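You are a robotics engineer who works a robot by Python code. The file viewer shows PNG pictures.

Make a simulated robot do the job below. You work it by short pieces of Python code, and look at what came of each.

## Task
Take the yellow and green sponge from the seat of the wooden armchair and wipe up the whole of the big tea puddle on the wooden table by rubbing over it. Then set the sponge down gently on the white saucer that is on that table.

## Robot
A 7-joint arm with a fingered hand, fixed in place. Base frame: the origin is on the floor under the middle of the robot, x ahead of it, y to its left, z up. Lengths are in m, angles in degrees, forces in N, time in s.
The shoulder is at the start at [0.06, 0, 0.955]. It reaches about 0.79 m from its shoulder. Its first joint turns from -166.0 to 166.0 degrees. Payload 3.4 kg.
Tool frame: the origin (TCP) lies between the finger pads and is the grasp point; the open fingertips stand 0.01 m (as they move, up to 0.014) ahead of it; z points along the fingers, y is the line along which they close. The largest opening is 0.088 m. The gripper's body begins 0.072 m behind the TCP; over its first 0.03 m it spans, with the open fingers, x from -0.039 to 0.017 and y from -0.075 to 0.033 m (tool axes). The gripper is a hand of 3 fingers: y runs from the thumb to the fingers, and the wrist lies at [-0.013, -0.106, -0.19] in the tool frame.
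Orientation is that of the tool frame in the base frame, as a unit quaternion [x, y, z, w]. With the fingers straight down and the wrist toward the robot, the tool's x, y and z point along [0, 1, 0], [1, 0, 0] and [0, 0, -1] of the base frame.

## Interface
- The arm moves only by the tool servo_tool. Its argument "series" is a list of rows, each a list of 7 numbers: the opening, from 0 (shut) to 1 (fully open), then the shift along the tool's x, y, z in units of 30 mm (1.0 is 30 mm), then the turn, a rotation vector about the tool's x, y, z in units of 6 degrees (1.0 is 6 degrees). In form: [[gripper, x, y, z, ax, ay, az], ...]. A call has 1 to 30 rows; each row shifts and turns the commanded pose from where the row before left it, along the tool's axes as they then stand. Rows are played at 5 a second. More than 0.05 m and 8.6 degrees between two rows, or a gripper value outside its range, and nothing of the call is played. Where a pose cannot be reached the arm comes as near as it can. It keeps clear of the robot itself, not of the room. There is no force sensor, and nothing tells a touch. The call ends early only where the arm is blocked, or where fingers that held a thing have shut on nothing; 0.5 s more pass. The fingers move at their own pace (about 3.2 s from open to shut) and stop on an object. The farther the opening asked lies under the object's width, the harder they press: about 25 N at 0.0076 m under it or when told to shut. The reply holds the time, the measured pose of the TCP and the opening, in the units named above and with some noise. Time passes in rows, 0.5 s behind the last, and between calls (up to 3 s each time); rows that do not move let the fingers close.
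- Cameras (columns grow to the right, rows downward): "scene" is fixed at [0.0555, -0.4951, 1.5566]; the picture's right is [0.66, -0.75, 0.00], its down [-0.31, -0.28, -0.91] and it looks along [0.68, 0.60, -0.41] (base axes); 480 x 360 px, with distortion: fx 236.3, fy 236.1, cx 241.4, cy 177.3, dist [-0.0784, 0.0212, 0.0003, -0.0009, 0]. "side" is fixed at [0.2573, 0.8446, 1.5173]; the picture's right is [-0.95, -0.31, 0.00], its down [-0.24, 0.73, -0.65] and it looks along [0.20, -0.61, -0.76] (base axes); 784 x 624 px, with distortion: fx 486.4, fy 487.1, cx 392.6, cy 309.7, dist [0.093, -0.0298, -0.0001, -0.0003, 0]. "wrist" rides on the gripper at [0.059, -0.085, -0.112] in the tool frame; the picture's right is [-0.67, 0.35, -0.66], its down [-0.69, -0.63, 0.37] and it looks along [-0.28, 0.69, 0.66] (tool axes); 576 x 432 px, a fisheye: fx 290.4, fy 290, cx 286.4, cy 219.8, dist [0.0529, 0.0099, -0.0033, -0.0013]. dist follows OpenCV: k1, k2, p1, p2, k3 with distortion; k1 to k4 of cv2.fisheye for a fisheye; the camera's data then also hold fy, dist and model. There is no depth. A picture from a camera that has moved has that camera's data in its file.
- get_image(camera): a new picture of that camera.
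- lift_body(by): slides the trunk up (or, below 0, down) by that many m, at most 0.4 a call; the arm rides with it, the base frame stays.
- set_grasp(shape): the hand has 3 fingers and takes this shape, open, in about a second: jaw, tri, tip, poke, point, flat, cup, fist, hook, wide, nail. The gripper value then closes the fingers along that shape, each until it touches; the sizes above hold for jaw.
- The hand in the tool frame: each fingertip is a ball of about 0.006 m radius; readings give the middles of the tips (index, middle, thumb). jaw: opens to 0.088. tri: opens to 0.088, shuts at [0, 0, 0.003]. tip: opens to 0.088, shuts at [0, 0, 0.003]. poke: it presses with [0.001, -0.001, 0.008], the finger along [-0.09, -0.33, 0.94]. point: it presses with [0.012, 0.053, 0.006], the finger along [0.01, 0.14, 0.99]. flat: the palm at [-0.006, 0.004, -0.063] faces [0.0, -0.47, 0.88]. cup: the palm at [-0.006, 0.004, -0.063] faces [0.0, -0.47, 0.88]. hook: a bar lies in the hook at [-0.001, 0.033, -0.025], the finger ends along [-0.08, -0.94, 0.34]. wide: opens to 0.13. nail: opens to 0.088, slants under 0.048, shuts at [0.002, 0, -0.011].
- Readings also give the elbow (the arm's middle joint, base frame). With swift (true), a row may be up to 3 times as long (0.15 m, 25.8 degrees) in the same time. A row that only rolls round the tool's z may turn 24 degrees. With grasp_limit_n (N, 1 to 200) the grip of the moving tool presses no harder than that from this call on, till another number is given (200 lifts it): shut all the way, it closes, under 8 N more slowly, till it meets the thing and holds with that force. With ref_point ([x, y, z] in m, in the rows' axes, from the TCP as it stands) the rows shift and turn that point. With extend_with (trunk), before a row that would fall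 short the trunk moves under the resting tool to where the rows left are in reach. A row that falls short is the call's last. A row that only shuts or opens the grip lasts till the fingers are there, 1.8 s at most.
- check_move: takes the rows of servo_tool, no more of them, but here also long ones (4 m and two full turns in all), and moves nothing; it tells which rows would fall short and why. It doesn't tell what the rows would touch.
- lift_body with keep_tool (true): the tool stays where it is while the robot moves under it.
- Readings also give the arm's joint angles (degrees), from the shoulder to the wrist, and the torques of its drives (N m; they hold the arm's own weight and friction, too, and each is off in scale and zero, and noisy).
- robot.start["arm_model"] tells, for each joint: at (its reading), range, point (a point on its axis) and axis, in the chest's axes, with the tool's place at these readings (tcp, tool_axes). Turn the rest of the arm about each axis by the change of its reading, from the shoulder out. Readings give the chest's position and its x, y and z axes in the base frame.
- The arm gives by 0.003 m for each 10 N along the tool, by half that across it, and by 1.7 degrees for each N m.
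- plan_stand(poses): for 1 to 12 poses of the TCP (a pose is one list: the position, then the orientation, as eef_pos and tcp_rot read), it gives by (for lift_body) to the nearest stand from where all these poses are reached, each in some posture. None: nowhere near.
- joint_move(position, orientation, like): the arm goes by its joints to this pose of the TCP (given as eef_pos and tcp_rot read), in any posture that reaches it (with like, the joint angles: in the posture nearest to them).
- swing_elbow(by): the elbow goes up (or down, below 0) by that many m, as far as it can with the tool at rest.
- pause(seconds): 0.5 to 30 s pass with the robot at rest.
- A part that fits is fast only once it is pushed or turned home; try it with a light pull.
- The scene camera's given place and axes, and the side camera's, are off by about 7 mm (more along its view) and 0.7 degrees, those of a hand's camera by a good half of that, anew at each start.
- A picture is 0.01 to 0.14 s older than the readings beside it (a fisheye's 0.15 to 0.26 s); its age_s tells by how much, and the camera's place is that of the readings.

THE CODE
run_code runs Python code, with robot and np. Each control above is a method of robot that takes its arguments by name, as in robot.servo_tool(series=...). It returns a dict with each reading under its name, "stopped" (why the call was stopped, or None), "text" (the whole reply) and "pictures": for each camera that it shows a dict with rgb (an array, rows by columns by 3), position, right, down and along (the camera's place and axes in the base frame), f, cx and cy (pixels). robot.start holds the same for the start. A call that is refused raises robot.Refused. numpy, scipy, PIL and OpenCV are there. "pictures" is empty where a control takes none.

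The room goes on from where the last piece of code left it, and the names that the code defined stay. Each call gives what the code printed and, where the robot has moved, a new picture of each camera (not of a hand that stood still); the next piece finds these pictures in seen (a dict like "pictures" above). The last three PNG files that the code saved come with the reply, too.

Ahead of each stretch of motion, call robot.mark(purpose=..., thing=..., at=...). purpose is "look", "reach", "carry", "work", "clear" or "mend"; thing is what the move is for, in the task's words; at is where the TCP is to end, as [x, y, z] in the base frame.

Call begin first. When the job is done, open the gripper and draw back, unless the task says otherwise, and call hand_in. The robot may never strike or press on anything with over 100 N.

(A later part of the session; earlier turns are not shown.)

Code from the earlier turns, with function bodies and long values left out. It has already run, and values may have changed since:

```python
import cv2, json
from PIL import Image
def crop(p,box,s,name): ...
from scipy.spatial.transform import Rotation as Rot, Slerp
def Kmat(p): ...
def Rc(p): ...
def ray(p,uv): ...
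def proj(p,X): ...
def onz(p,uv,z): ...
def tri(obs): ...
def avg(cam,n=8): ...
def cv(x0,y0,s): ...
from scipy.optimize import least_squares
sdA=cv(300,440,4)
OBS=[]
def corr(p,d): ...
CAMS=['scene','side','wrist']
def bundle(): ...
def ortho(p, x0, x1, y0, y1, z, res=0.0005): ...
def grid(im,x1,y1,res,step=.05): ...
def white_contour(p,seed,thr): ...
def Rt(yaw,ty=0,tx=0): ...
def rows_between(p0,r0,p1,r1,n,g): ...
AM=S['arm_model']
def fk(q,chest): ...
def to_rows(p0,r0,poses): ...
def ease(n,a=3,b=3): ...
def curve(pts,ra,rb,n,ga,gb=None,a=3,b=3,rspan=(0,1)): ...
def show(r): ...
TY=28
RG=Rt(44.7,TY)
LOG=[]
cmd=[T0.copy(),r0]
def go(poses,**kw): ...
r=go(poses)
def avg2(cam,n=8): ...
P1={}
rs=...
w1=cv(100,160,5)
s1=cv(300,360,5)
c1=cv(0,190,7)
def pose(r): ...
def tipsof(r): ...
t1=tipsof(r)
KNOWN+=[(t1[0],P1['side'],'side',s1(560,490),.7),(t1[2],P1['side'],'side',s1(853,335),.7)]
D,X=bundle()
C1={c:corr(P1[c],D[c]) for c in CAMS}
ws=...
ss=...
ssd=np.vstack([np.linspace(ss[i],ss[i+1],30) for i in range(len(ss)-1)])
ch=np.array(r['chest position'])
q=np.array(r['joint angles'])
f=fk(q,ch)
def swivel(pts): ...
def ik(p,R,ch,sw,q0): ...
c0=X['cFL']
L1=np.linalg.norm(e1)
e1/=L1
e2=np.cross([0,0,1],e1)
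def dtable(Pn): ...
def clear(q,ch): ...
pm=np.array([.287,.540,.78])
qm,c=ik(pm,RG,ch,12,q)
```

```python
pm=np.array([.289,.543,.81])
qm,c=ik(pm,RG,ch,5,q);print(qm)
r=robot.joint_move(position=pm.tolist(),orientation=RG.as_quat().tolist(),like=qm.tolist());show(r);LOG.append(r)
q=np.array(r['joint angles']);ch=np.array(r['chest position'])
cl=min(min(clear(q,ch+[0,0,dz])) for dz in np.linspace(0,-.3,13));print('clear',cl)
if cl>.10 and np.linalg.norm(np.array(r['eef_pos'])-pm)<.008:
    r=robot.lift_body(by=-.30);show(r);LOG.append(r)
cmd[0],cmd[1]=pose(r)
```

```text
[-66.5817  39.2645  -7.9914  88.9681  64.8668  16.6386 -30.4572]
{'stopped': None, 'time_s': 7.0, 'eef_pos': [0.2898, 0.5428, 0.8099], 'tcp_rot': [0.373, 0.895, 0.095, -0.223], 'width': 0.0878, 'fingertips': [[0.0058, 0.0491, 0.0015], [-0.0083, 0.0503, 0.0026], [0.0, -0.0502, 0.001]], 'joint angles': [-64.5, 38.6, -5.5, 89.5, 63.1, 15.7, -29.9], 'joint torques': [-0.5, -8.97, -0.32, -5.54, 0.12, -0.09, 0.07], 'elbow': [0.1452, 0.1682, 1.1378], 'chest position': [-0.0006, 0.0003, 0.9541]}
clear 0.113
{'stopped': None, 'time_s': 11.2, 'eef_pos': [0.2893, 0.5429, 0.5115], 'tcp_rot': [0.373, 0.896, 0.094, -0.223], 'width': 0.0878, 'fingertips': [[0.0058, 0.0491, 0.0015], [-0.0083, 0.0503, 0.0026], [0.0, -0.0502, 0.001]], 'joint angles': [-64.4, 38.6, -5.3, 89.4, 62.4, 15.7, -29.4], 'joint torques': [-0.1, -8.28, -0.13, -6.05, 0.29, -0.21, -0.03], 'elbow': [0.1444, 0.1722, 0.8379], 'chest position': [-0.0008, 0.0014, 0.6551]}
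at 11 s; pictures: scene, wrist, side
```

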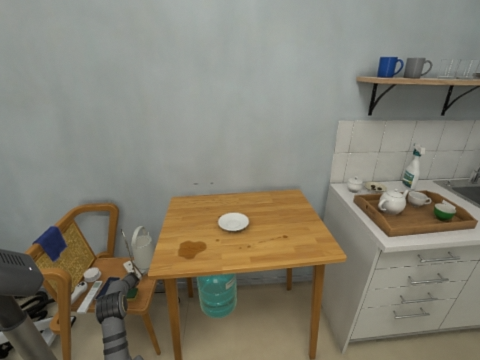

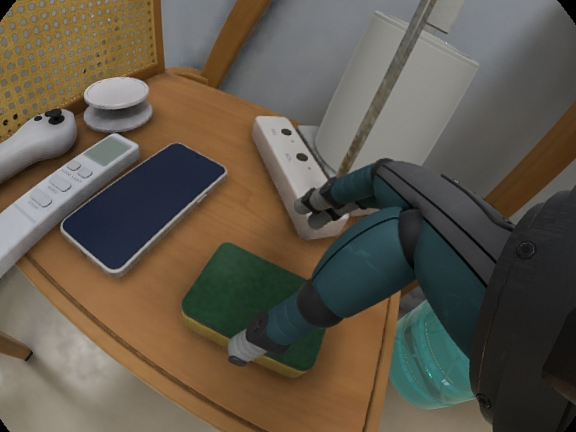

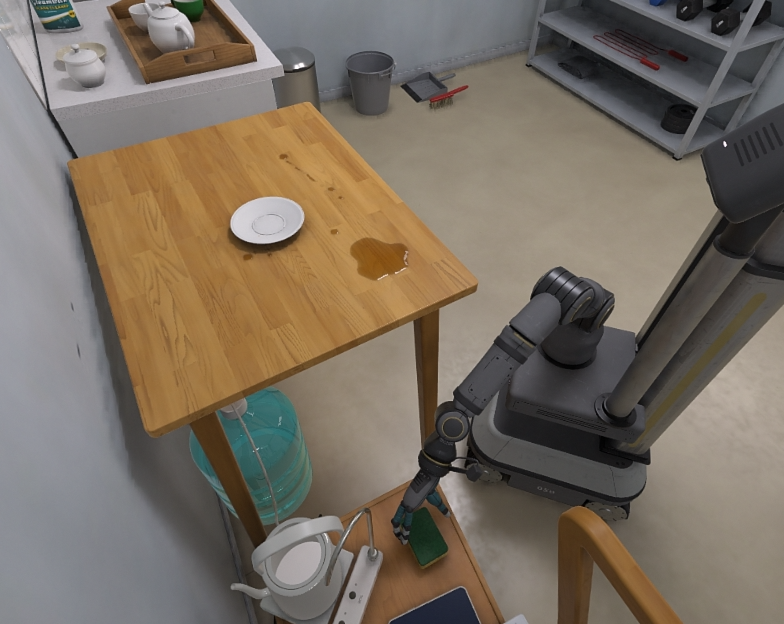

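```python
P2={c:avg2(c)[0] for c in CAMS}
def overlay(p,pts,box,s,name,loops=()):
    im=np.array(Image.fromarray(p['rgb']).crop(box).resize(((box[2]-box[0])*s,(box[3]-box[1])*s),Image.BICUBIC))
    tf=lambda Q:((proj(p,Q)+.5-box[:2])*s).round().astype(np.int32)
    if len(pts):
        for u in tf(pts): cv2.circle(im,tuple(int(v) for v in u),3,(255,0,0),-1)
    for L in loops:
        L=np.array(L);Q=np.vstack([np.linspace(L[i],L[(i+1)%len(L)],10) for i in range(len(L))]);cv2.polylines(im,[tf(Q)],True,(255,0,255),1)
    Image.fromarray(im).save(name)
top=np.array([X[k] for k in('s1','s2','s3','s4')])
overlay(corr(P2['wrist'],D['wrist']),[],(160,220,350,400),7,'a.png',[top,top-[0,0,.03]])
overlay(corr(P2['wrist'],D['wrist']),[X[k] for k in('b1','b1d','b2d','tab')],(50,100,350,300),5,'b.png')
overlay(corr(P2['side'],D['side']),tipsof(r),(370,470,480,580),9,'c.png')
```

```text
at 11 s; pictures: a.png, b.png, c.png
```

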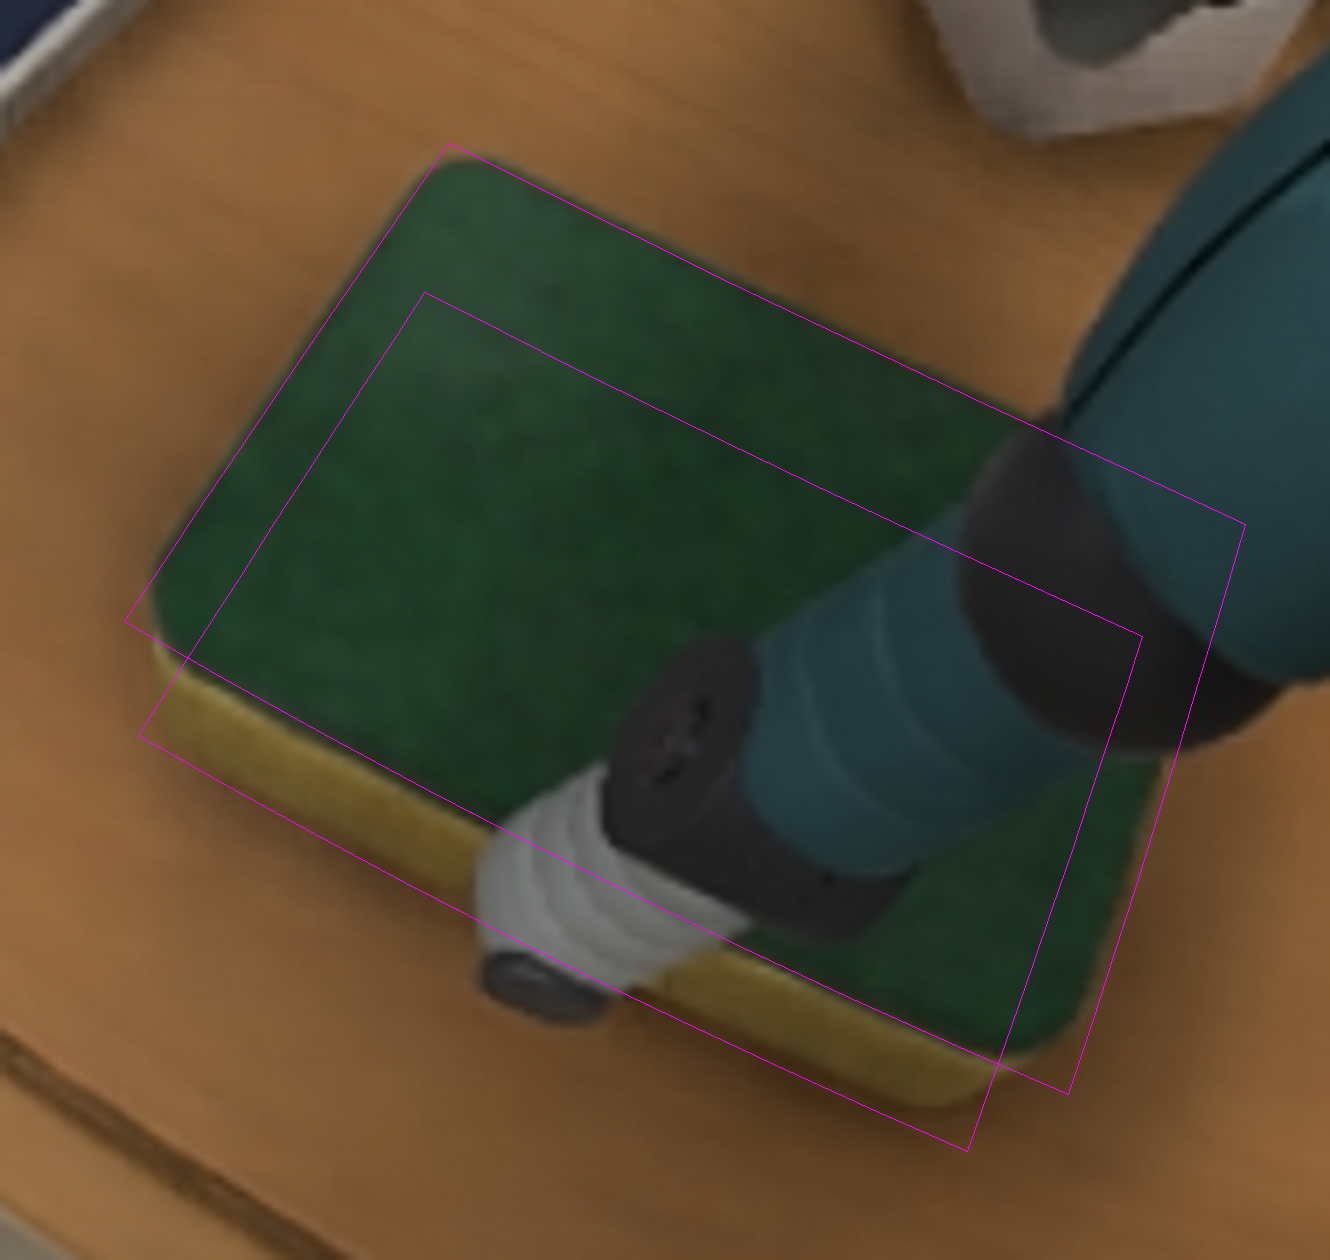

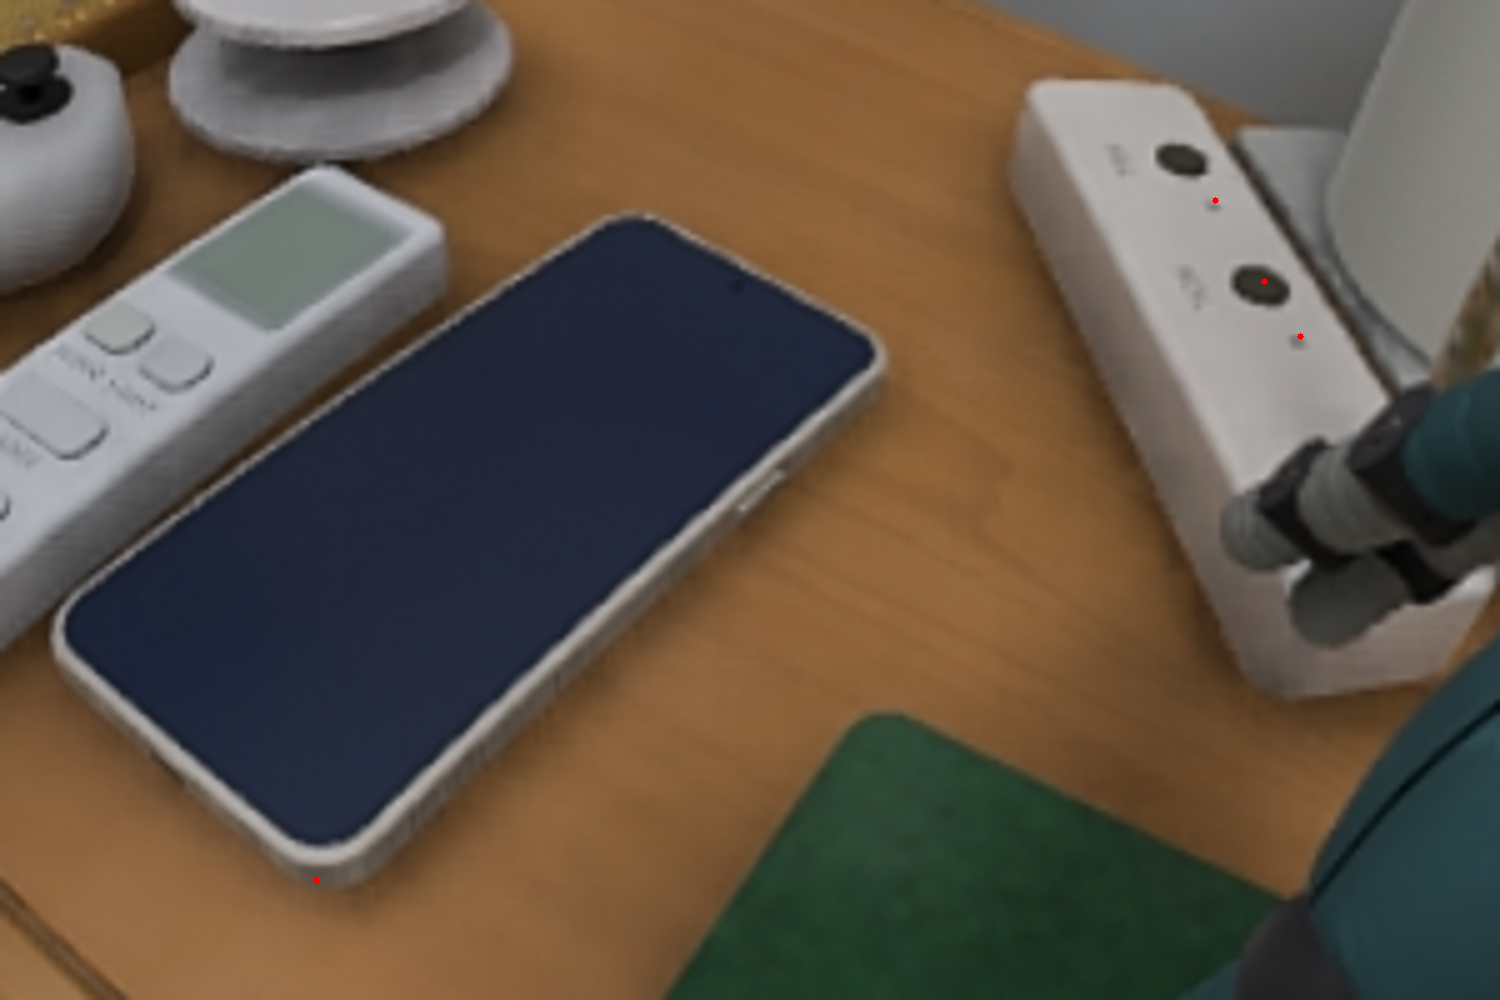

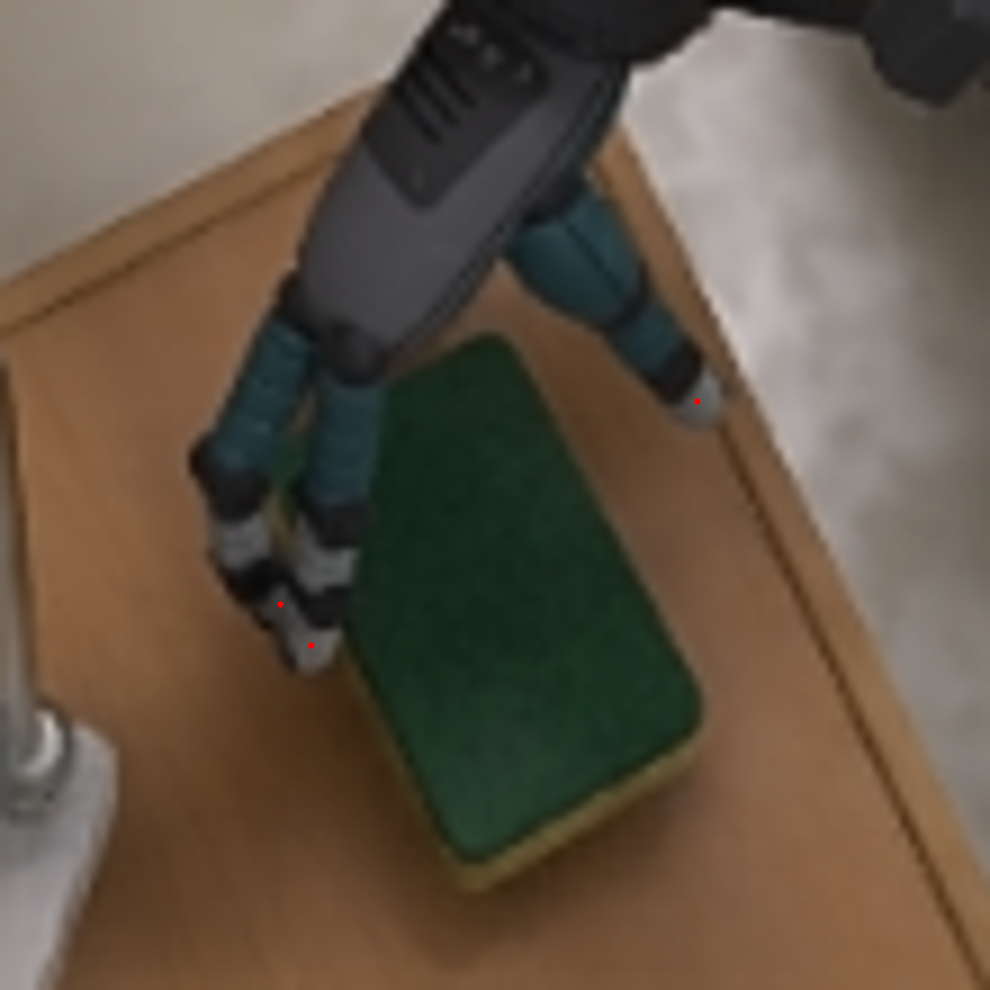

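```python
PG=np.array([.2898,.5455,.4535])
robot.mark(purpose='reach',thing='yellow and green sponge',at=PG.tolist())
ps=curve([cmd[0],[.2898,.5455,.48],PG],cmd[1],RG,6,1.0,.93,a=1,b=3,rspan=(0,.5))
ps+=[(PG,RG,.93),(PG,RG,0.)]
r=go(ps,grasp_limit_n=14)
```

```text
{'stopped': None, 'time_s': 17.8, 'eef_pos': [0.289, 0.5469, 0.4534], 'tcp_rot': [0.374, 0.896, 0.095, -0.222], 'width': 0.0245, 'fingertips': [[0.0036, 0.0232, 0.0037], [-0.0105, 0.0141, 0.0051], [0.0022, -0.0172, 0.0014]], 'joint angles': [-52.5, 47.4, 11.1, 87.8, 70.2, 6.1, -46.2], 'joint torques': [-0.72, -8.55, 0.84, -4.62, 0.05, 0.14, 0.09], 'elbow': [0.1831, 0.1739, 0.8064], 'chest position': [-0.0008, 0.0013, 0.6553]}
err [-0.0008  0.0014 -0.0001] [ 0.1198 -0.2183 -0.0721]
at 18 s; pictures: scene, wrist, side
```

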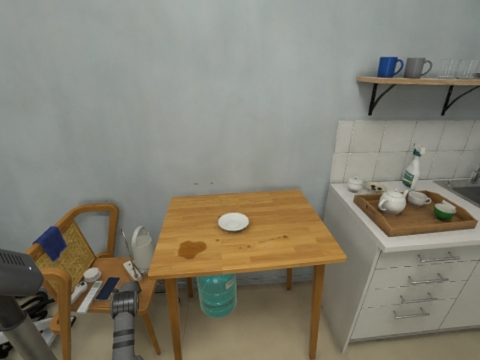

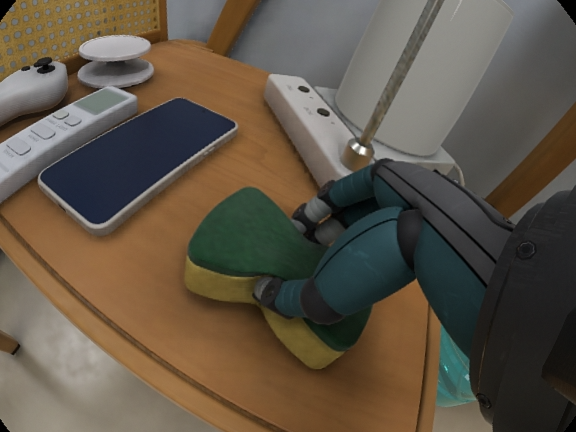

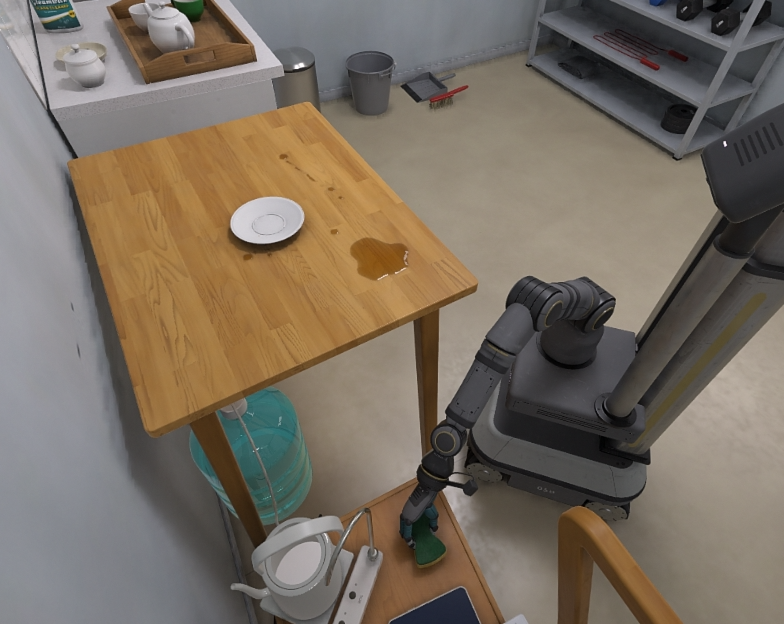

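```python
P3={c:avg2(c,4)[0] for c in CAMS}
overlay(corr(P3['wrist'],D['wrist']),tipsof(r),(160,160,400,390),5,'a.png',[top,top-[0,0,.03]])
overlay(corr(P3['side'],D['side']),tipsof(r),(370,470,480,580),9,'c.png')
q=np.array(r['joint angles']);ch=np.array(r['chest position'])
print([clear(q,ch+[0,0,dz]) for dz in np.linspace(0,.35,8)],swivel(fk(q,ch)[2]))
print(r['text'])
```

```text
[[0.11, 0.092, 0.2], [0.11, 0.092, 0.17], [0.123, 0.092, 0.151], [0.152, 0.102, 0.146], [0.189, 0.121, 0.146], [0.227, 0.141, 0.147], [0.266, 0.16, 0.16], [0.305, 0.185, 0.184]] -8.229153859250792
time_s: 17.8
eef_pos: [0.289, 0.5469, 0.4534]
tcp_rot: [0.374, 0.896, 0.095, -0.222]
width: 0.0245
shape: jaw
fingertips: [[0.0036, 0.0232, 0.0037], [-0.0105, 0.0141, 0.0051], [0.0022, -0.0172, 0.0014]]
joint angles: [-52.5, 47.4, 11.1, 87.8, 70.2, 6.1, -46.2]
joint torques: [-0.72, -8.55, 0.84, -4.62, 0.05, 0.14, 0.09]
elbow: [0.1831, 0.1739, 0.8064]
joints allow a turn about the tool's z of: [0.0, -90.0]
trunk travel left (down, up): [-0.128, 0.462]
chest position: [-0.0008, 0.0013, 0.6553]
chest axes: [[1.0, 0.0, 0.0004], [0.0, 1.0, -0.0013], [-0.0004, 0.0013, 1.0]]
at 18 s; pictures: a.png, c.png
```

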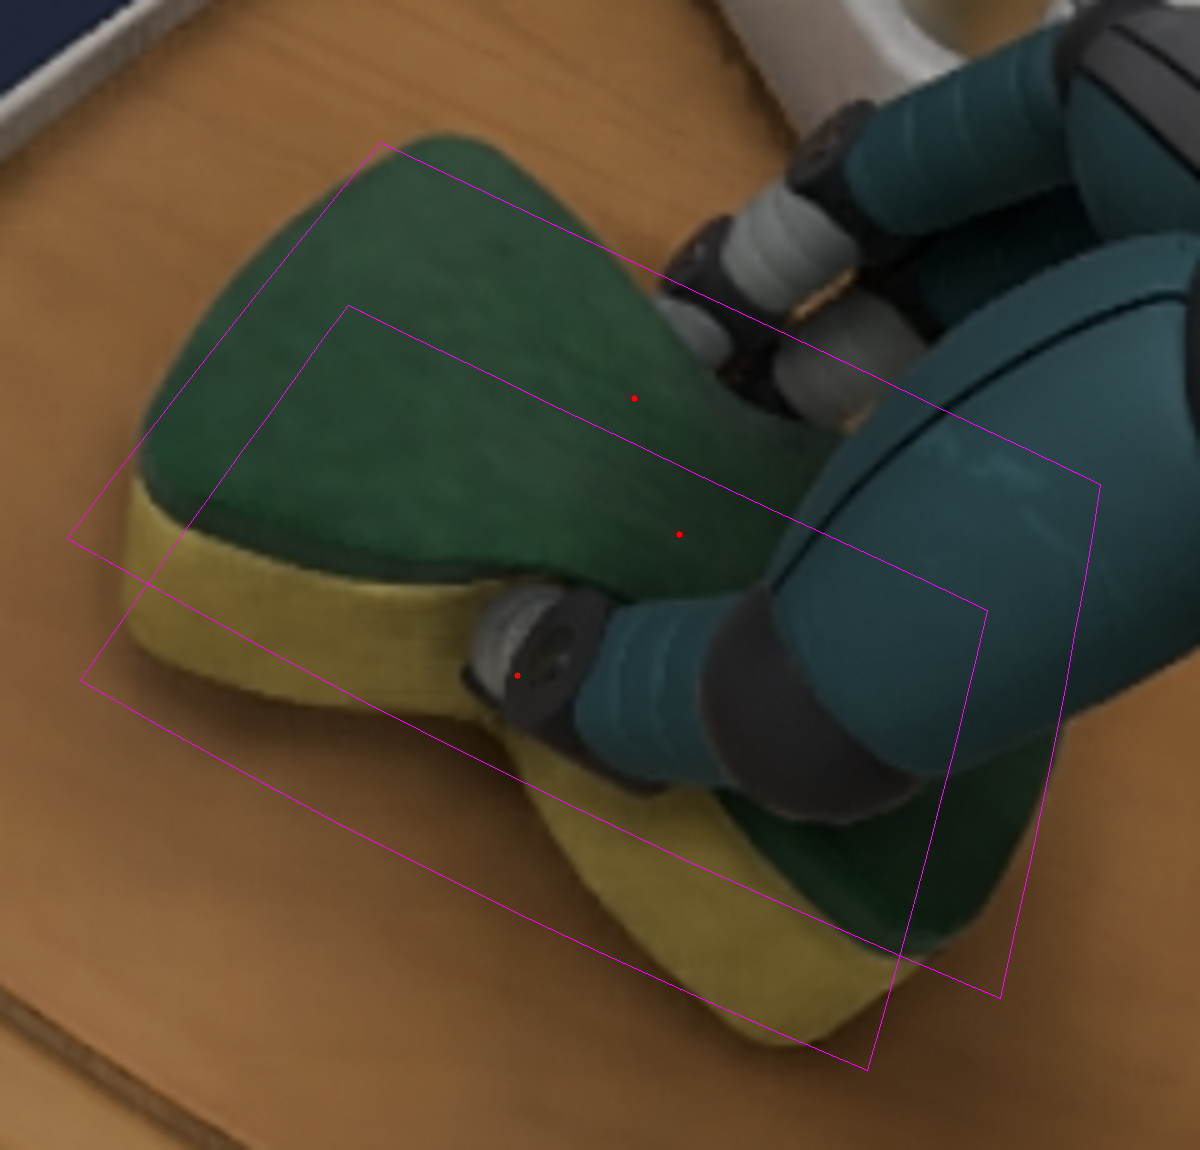

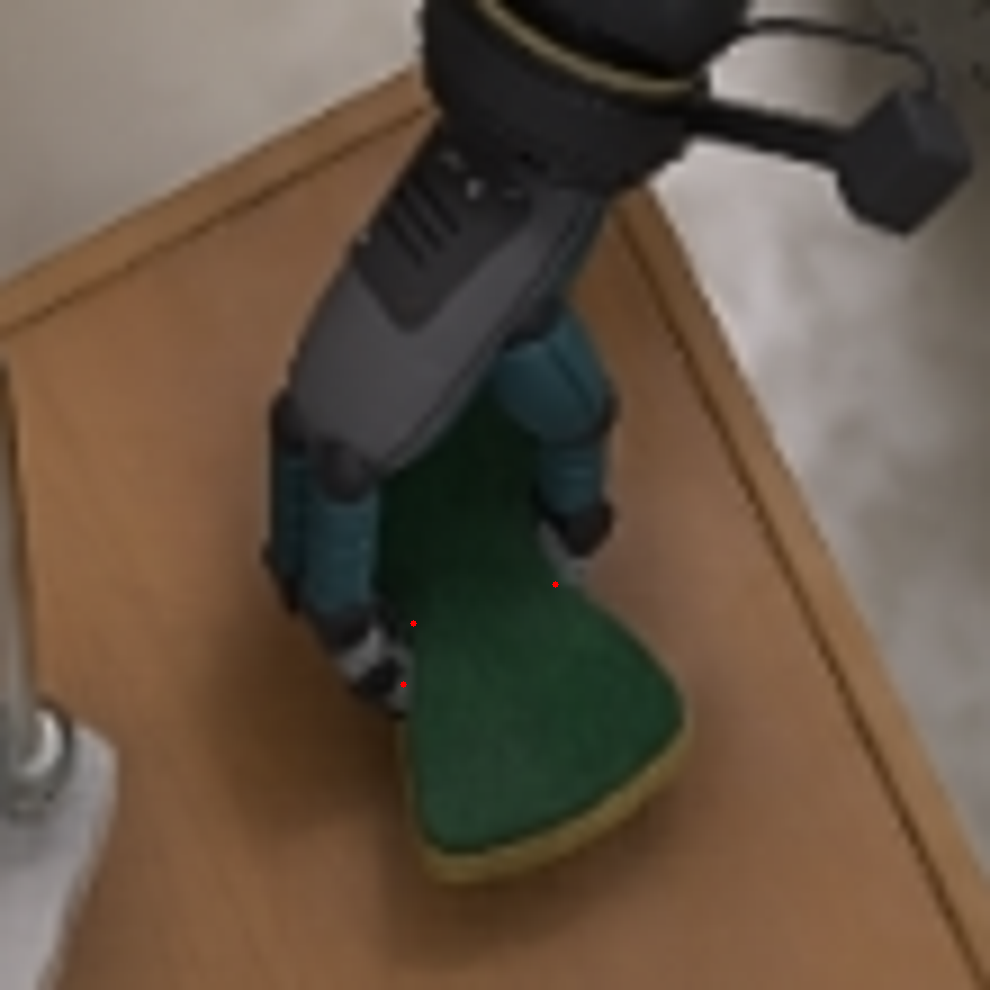

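```python
PH=np.array([.455,.222,.900]);RW=Rt(0,TY)
robot.mark(purpose='carry',thing='yellow and green sponge',at=PH.tolist())
r=robot.lift_body(by=.39);show(r);LOG.append(r)
cmd[0],cmd[1]=pose(r)
ps=curve([cmd[0],[.295,.525,.90],[.335,.44,.94],[.41,.30,.93],PH],cmd[1],RW,15,.3,a=2,b=3,rspan=(.1,1))
ps=[(p,R,min(.37,.27+.035*(i+1))) for i,(p,R,g) in enumerate(ps)]
print(robot.check_move(series=to_rows(cmd[0],cmd[1],ps))['text'])
```

```text
{'stopped': None, 'time_s': 23.0, 'eef_pos': [0.2882, 0.5471, 0.8419], 'tcp_rot': [0.374, 0.896, 0.094, -0.222], 'width': 0.0151, 'fingertips': [[0.0043, 0.0181, 0.003], [-0.0104, 0.0103, 0.0072], [0.0037, -0.014, 0.0024]], 'joint angles': [-53.6, 47.4, 9.5, 87.8, 73.7, 6.9, -48.8], 'joint torques': [-0.81, -9.53, 0.58, -5.28, 0.16, 0.13, 0.0], 'elbow': [0.1814, 0.1775, 1.1954], 'chest position': [-0.0004, 0.0015, 1.0449]}
every row is in reach
fingertips at the last pose, as now bent (base frame): [[0.475, 0.226, 0.899], [0.466, 0.215, 0.889], [0.441, 0.226, 0.9]]
at 23 s; pictures: scene, wrist, side
```

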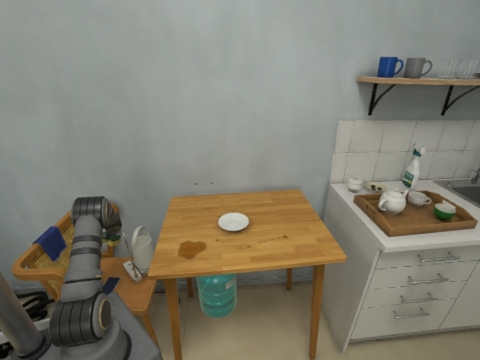

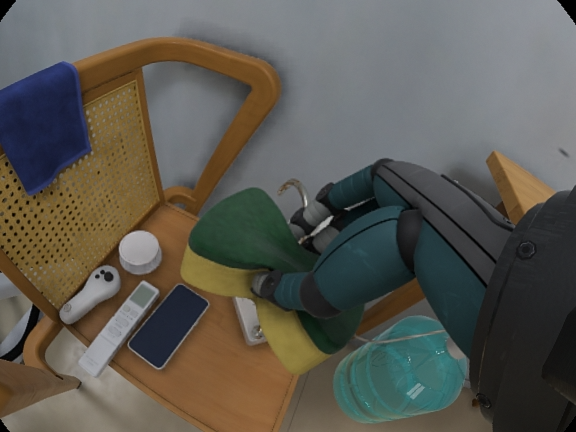

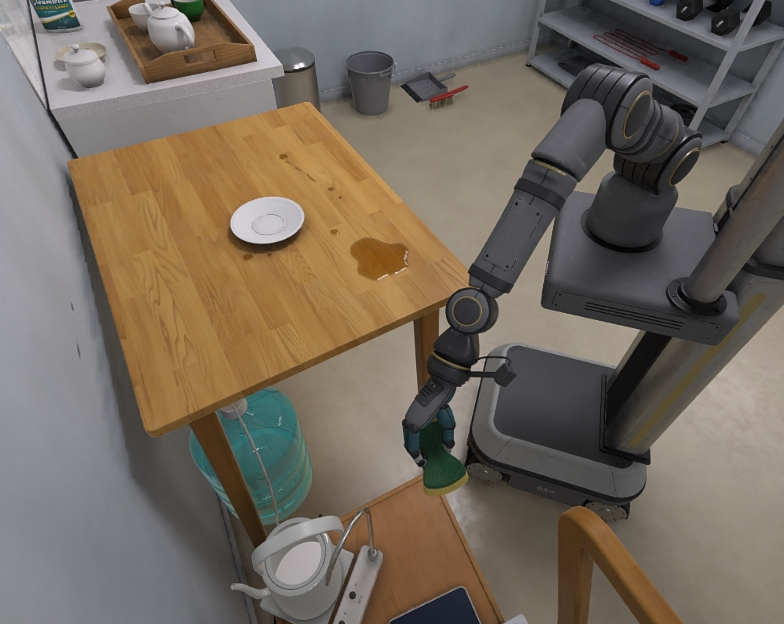

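```python
P4={c:avg2(c,6)[0] for c in CAMS}
r4=r
dT=np.array(r['eef_pos'])-np.array(LOG[-2]['eef_pos'])
L=[top+dT,top+dT-[0,0,.03]]
overlay(corr(P4['wrist'],D['wrist']),tipsof(r),(160,160,400,390),5,'a.png',L)
overlay(corr(P4['side'],D['side']),tipsof(r),(385,400,495,510),9,'b.png',L)
overlay(corr(P4['scene'],D['scene']),tipsof(r),(85,215,135,260),18,'c.png',L)
```

```text
at 23 s; pictures: a.png, b.png, c.png
```

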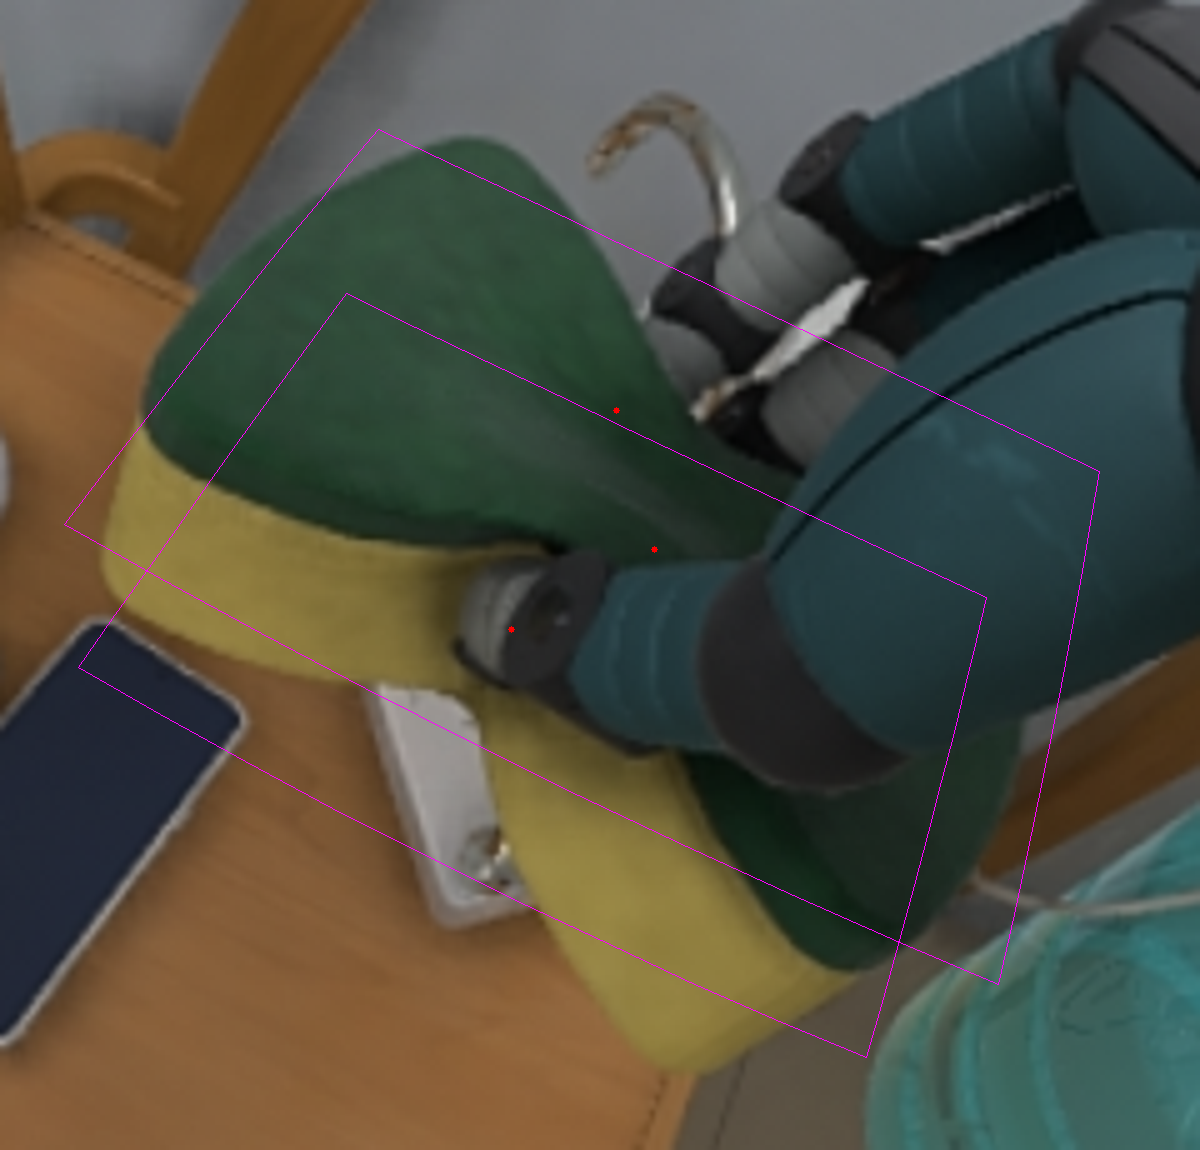

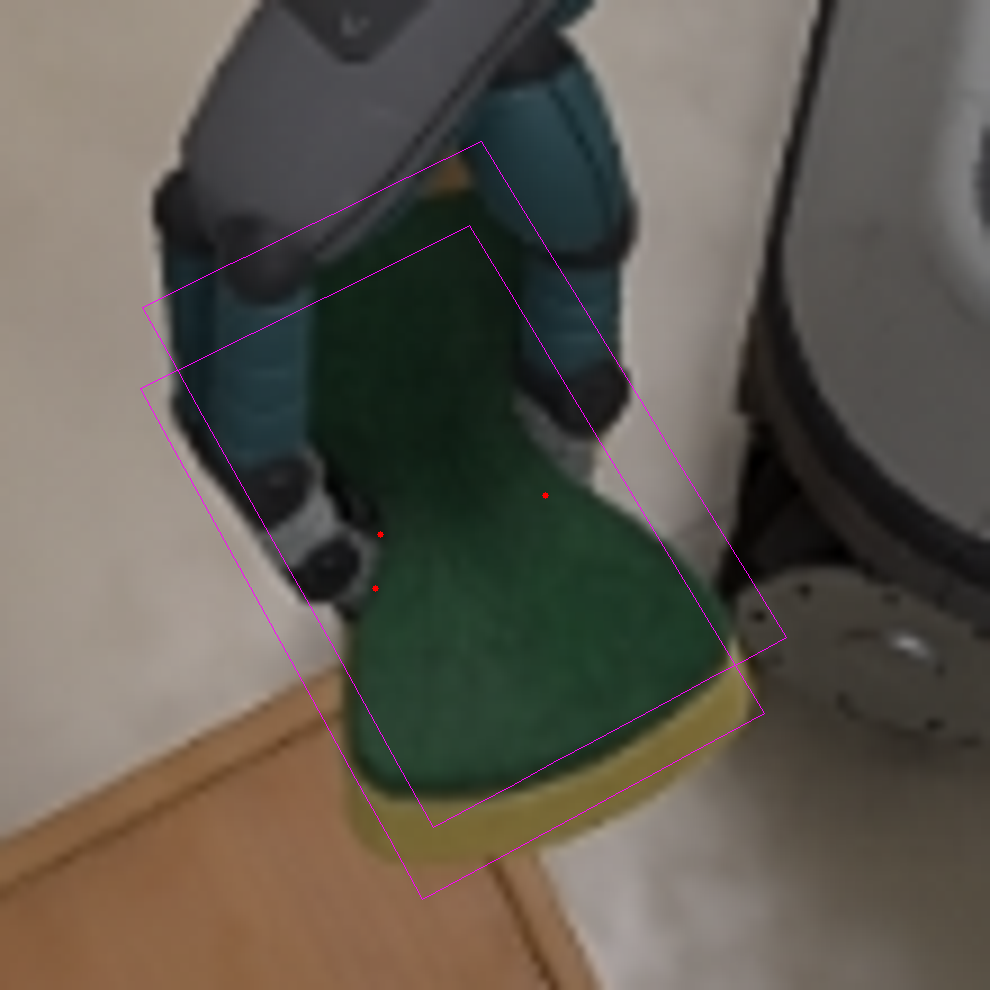

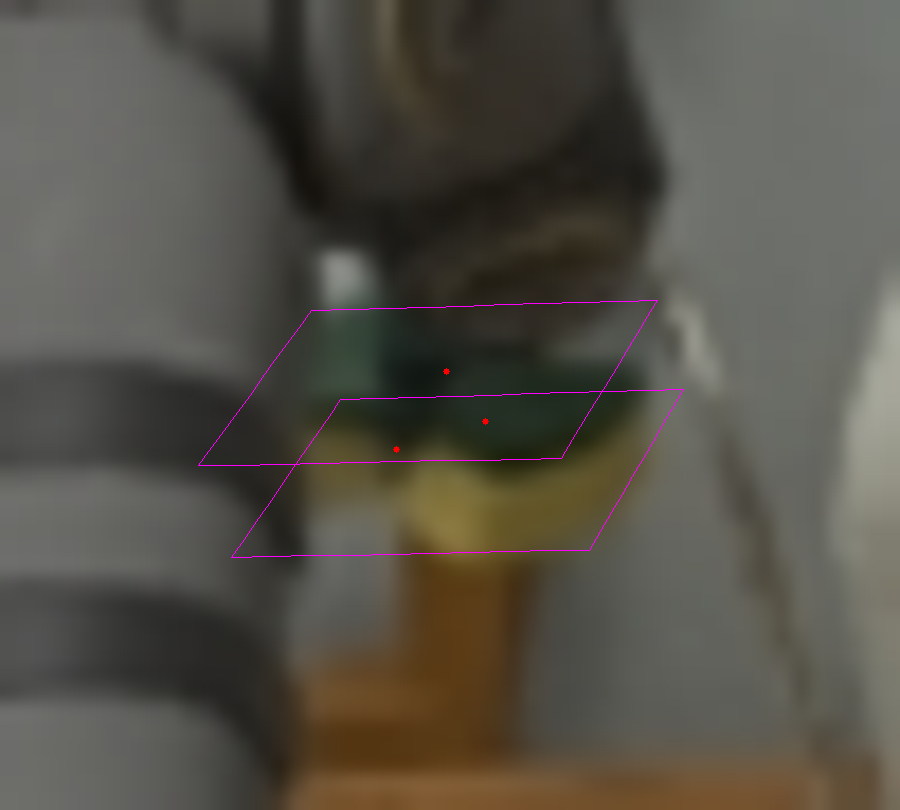

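```python
GW=.36
ps=curve([cmd[0],[.295,.525,.90],[.335,.44,.94],[.41,.30,.93],PH],cmd[1],RW,15,.3,a=2,b=3,rspan=(.1,1))
gs=[0]*7+[.16,.21,.26,.31,GW,GW,GW,GW]
ps=[(p,R,g) for (p,R,_),g in zip(ps,gs)]
r=go(ps)
P5={c:avg2(c,6)[0] for c in CAMS}
topT=RG.inv().apply(top-PG);botT=RG.inv().apply(top-[0,0,.03]-PG)
def views(Pn,r,sb=(340,200,460,310),cb=(155,210,225,270)):
    p,R=pose(r);L=[p+R.apply(topT),p+R.apply(botT)]
    overlay(corr(Pn['wrist'],D['wrist']),tipsof(r),(160,160,400,390),5,'a.png',L)
    overlay(corr(Pn['side'],D['side']),tipsof(r),sb,9,'b.png',L)
    overlay(corr(Pn['scene'],D['scene']),tipsof(r),cb,16,'c.png',L)
views(P5,r)
```

```text
{'stopped': None, 'time_s': 26.5, 'eef_pos': [0.4557, 0.2226, 0.9001], 'tcp_rot': [0.685, 0.687, 0.169, -0.171], 'width': 0.0294, 'fingertips': [[0.0039, 0.0191, 0.003], [-0.0088, 0.0238, 0.0028], [-0.0008, -0.02, 0.0022]], 'joint angles': [-40.5, 15.3, -18.7, 127.8, 125.7, 12.5, -88.3], 'joint torques': [-0.5, -5.73, -0.14, -5.09, 0.07, 0.34, 0.11], 'elbow': [0.1442, 0.0577, 1.2881], 'chest position': [-0.0007, -0.0012, 1.0442]}
err [0.0007 0.0006 0.0001] [-0.1635  0.1181  0.1965]
at 27 s; pictures: scene, wrist, side, a.png, b.png, c.png
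```

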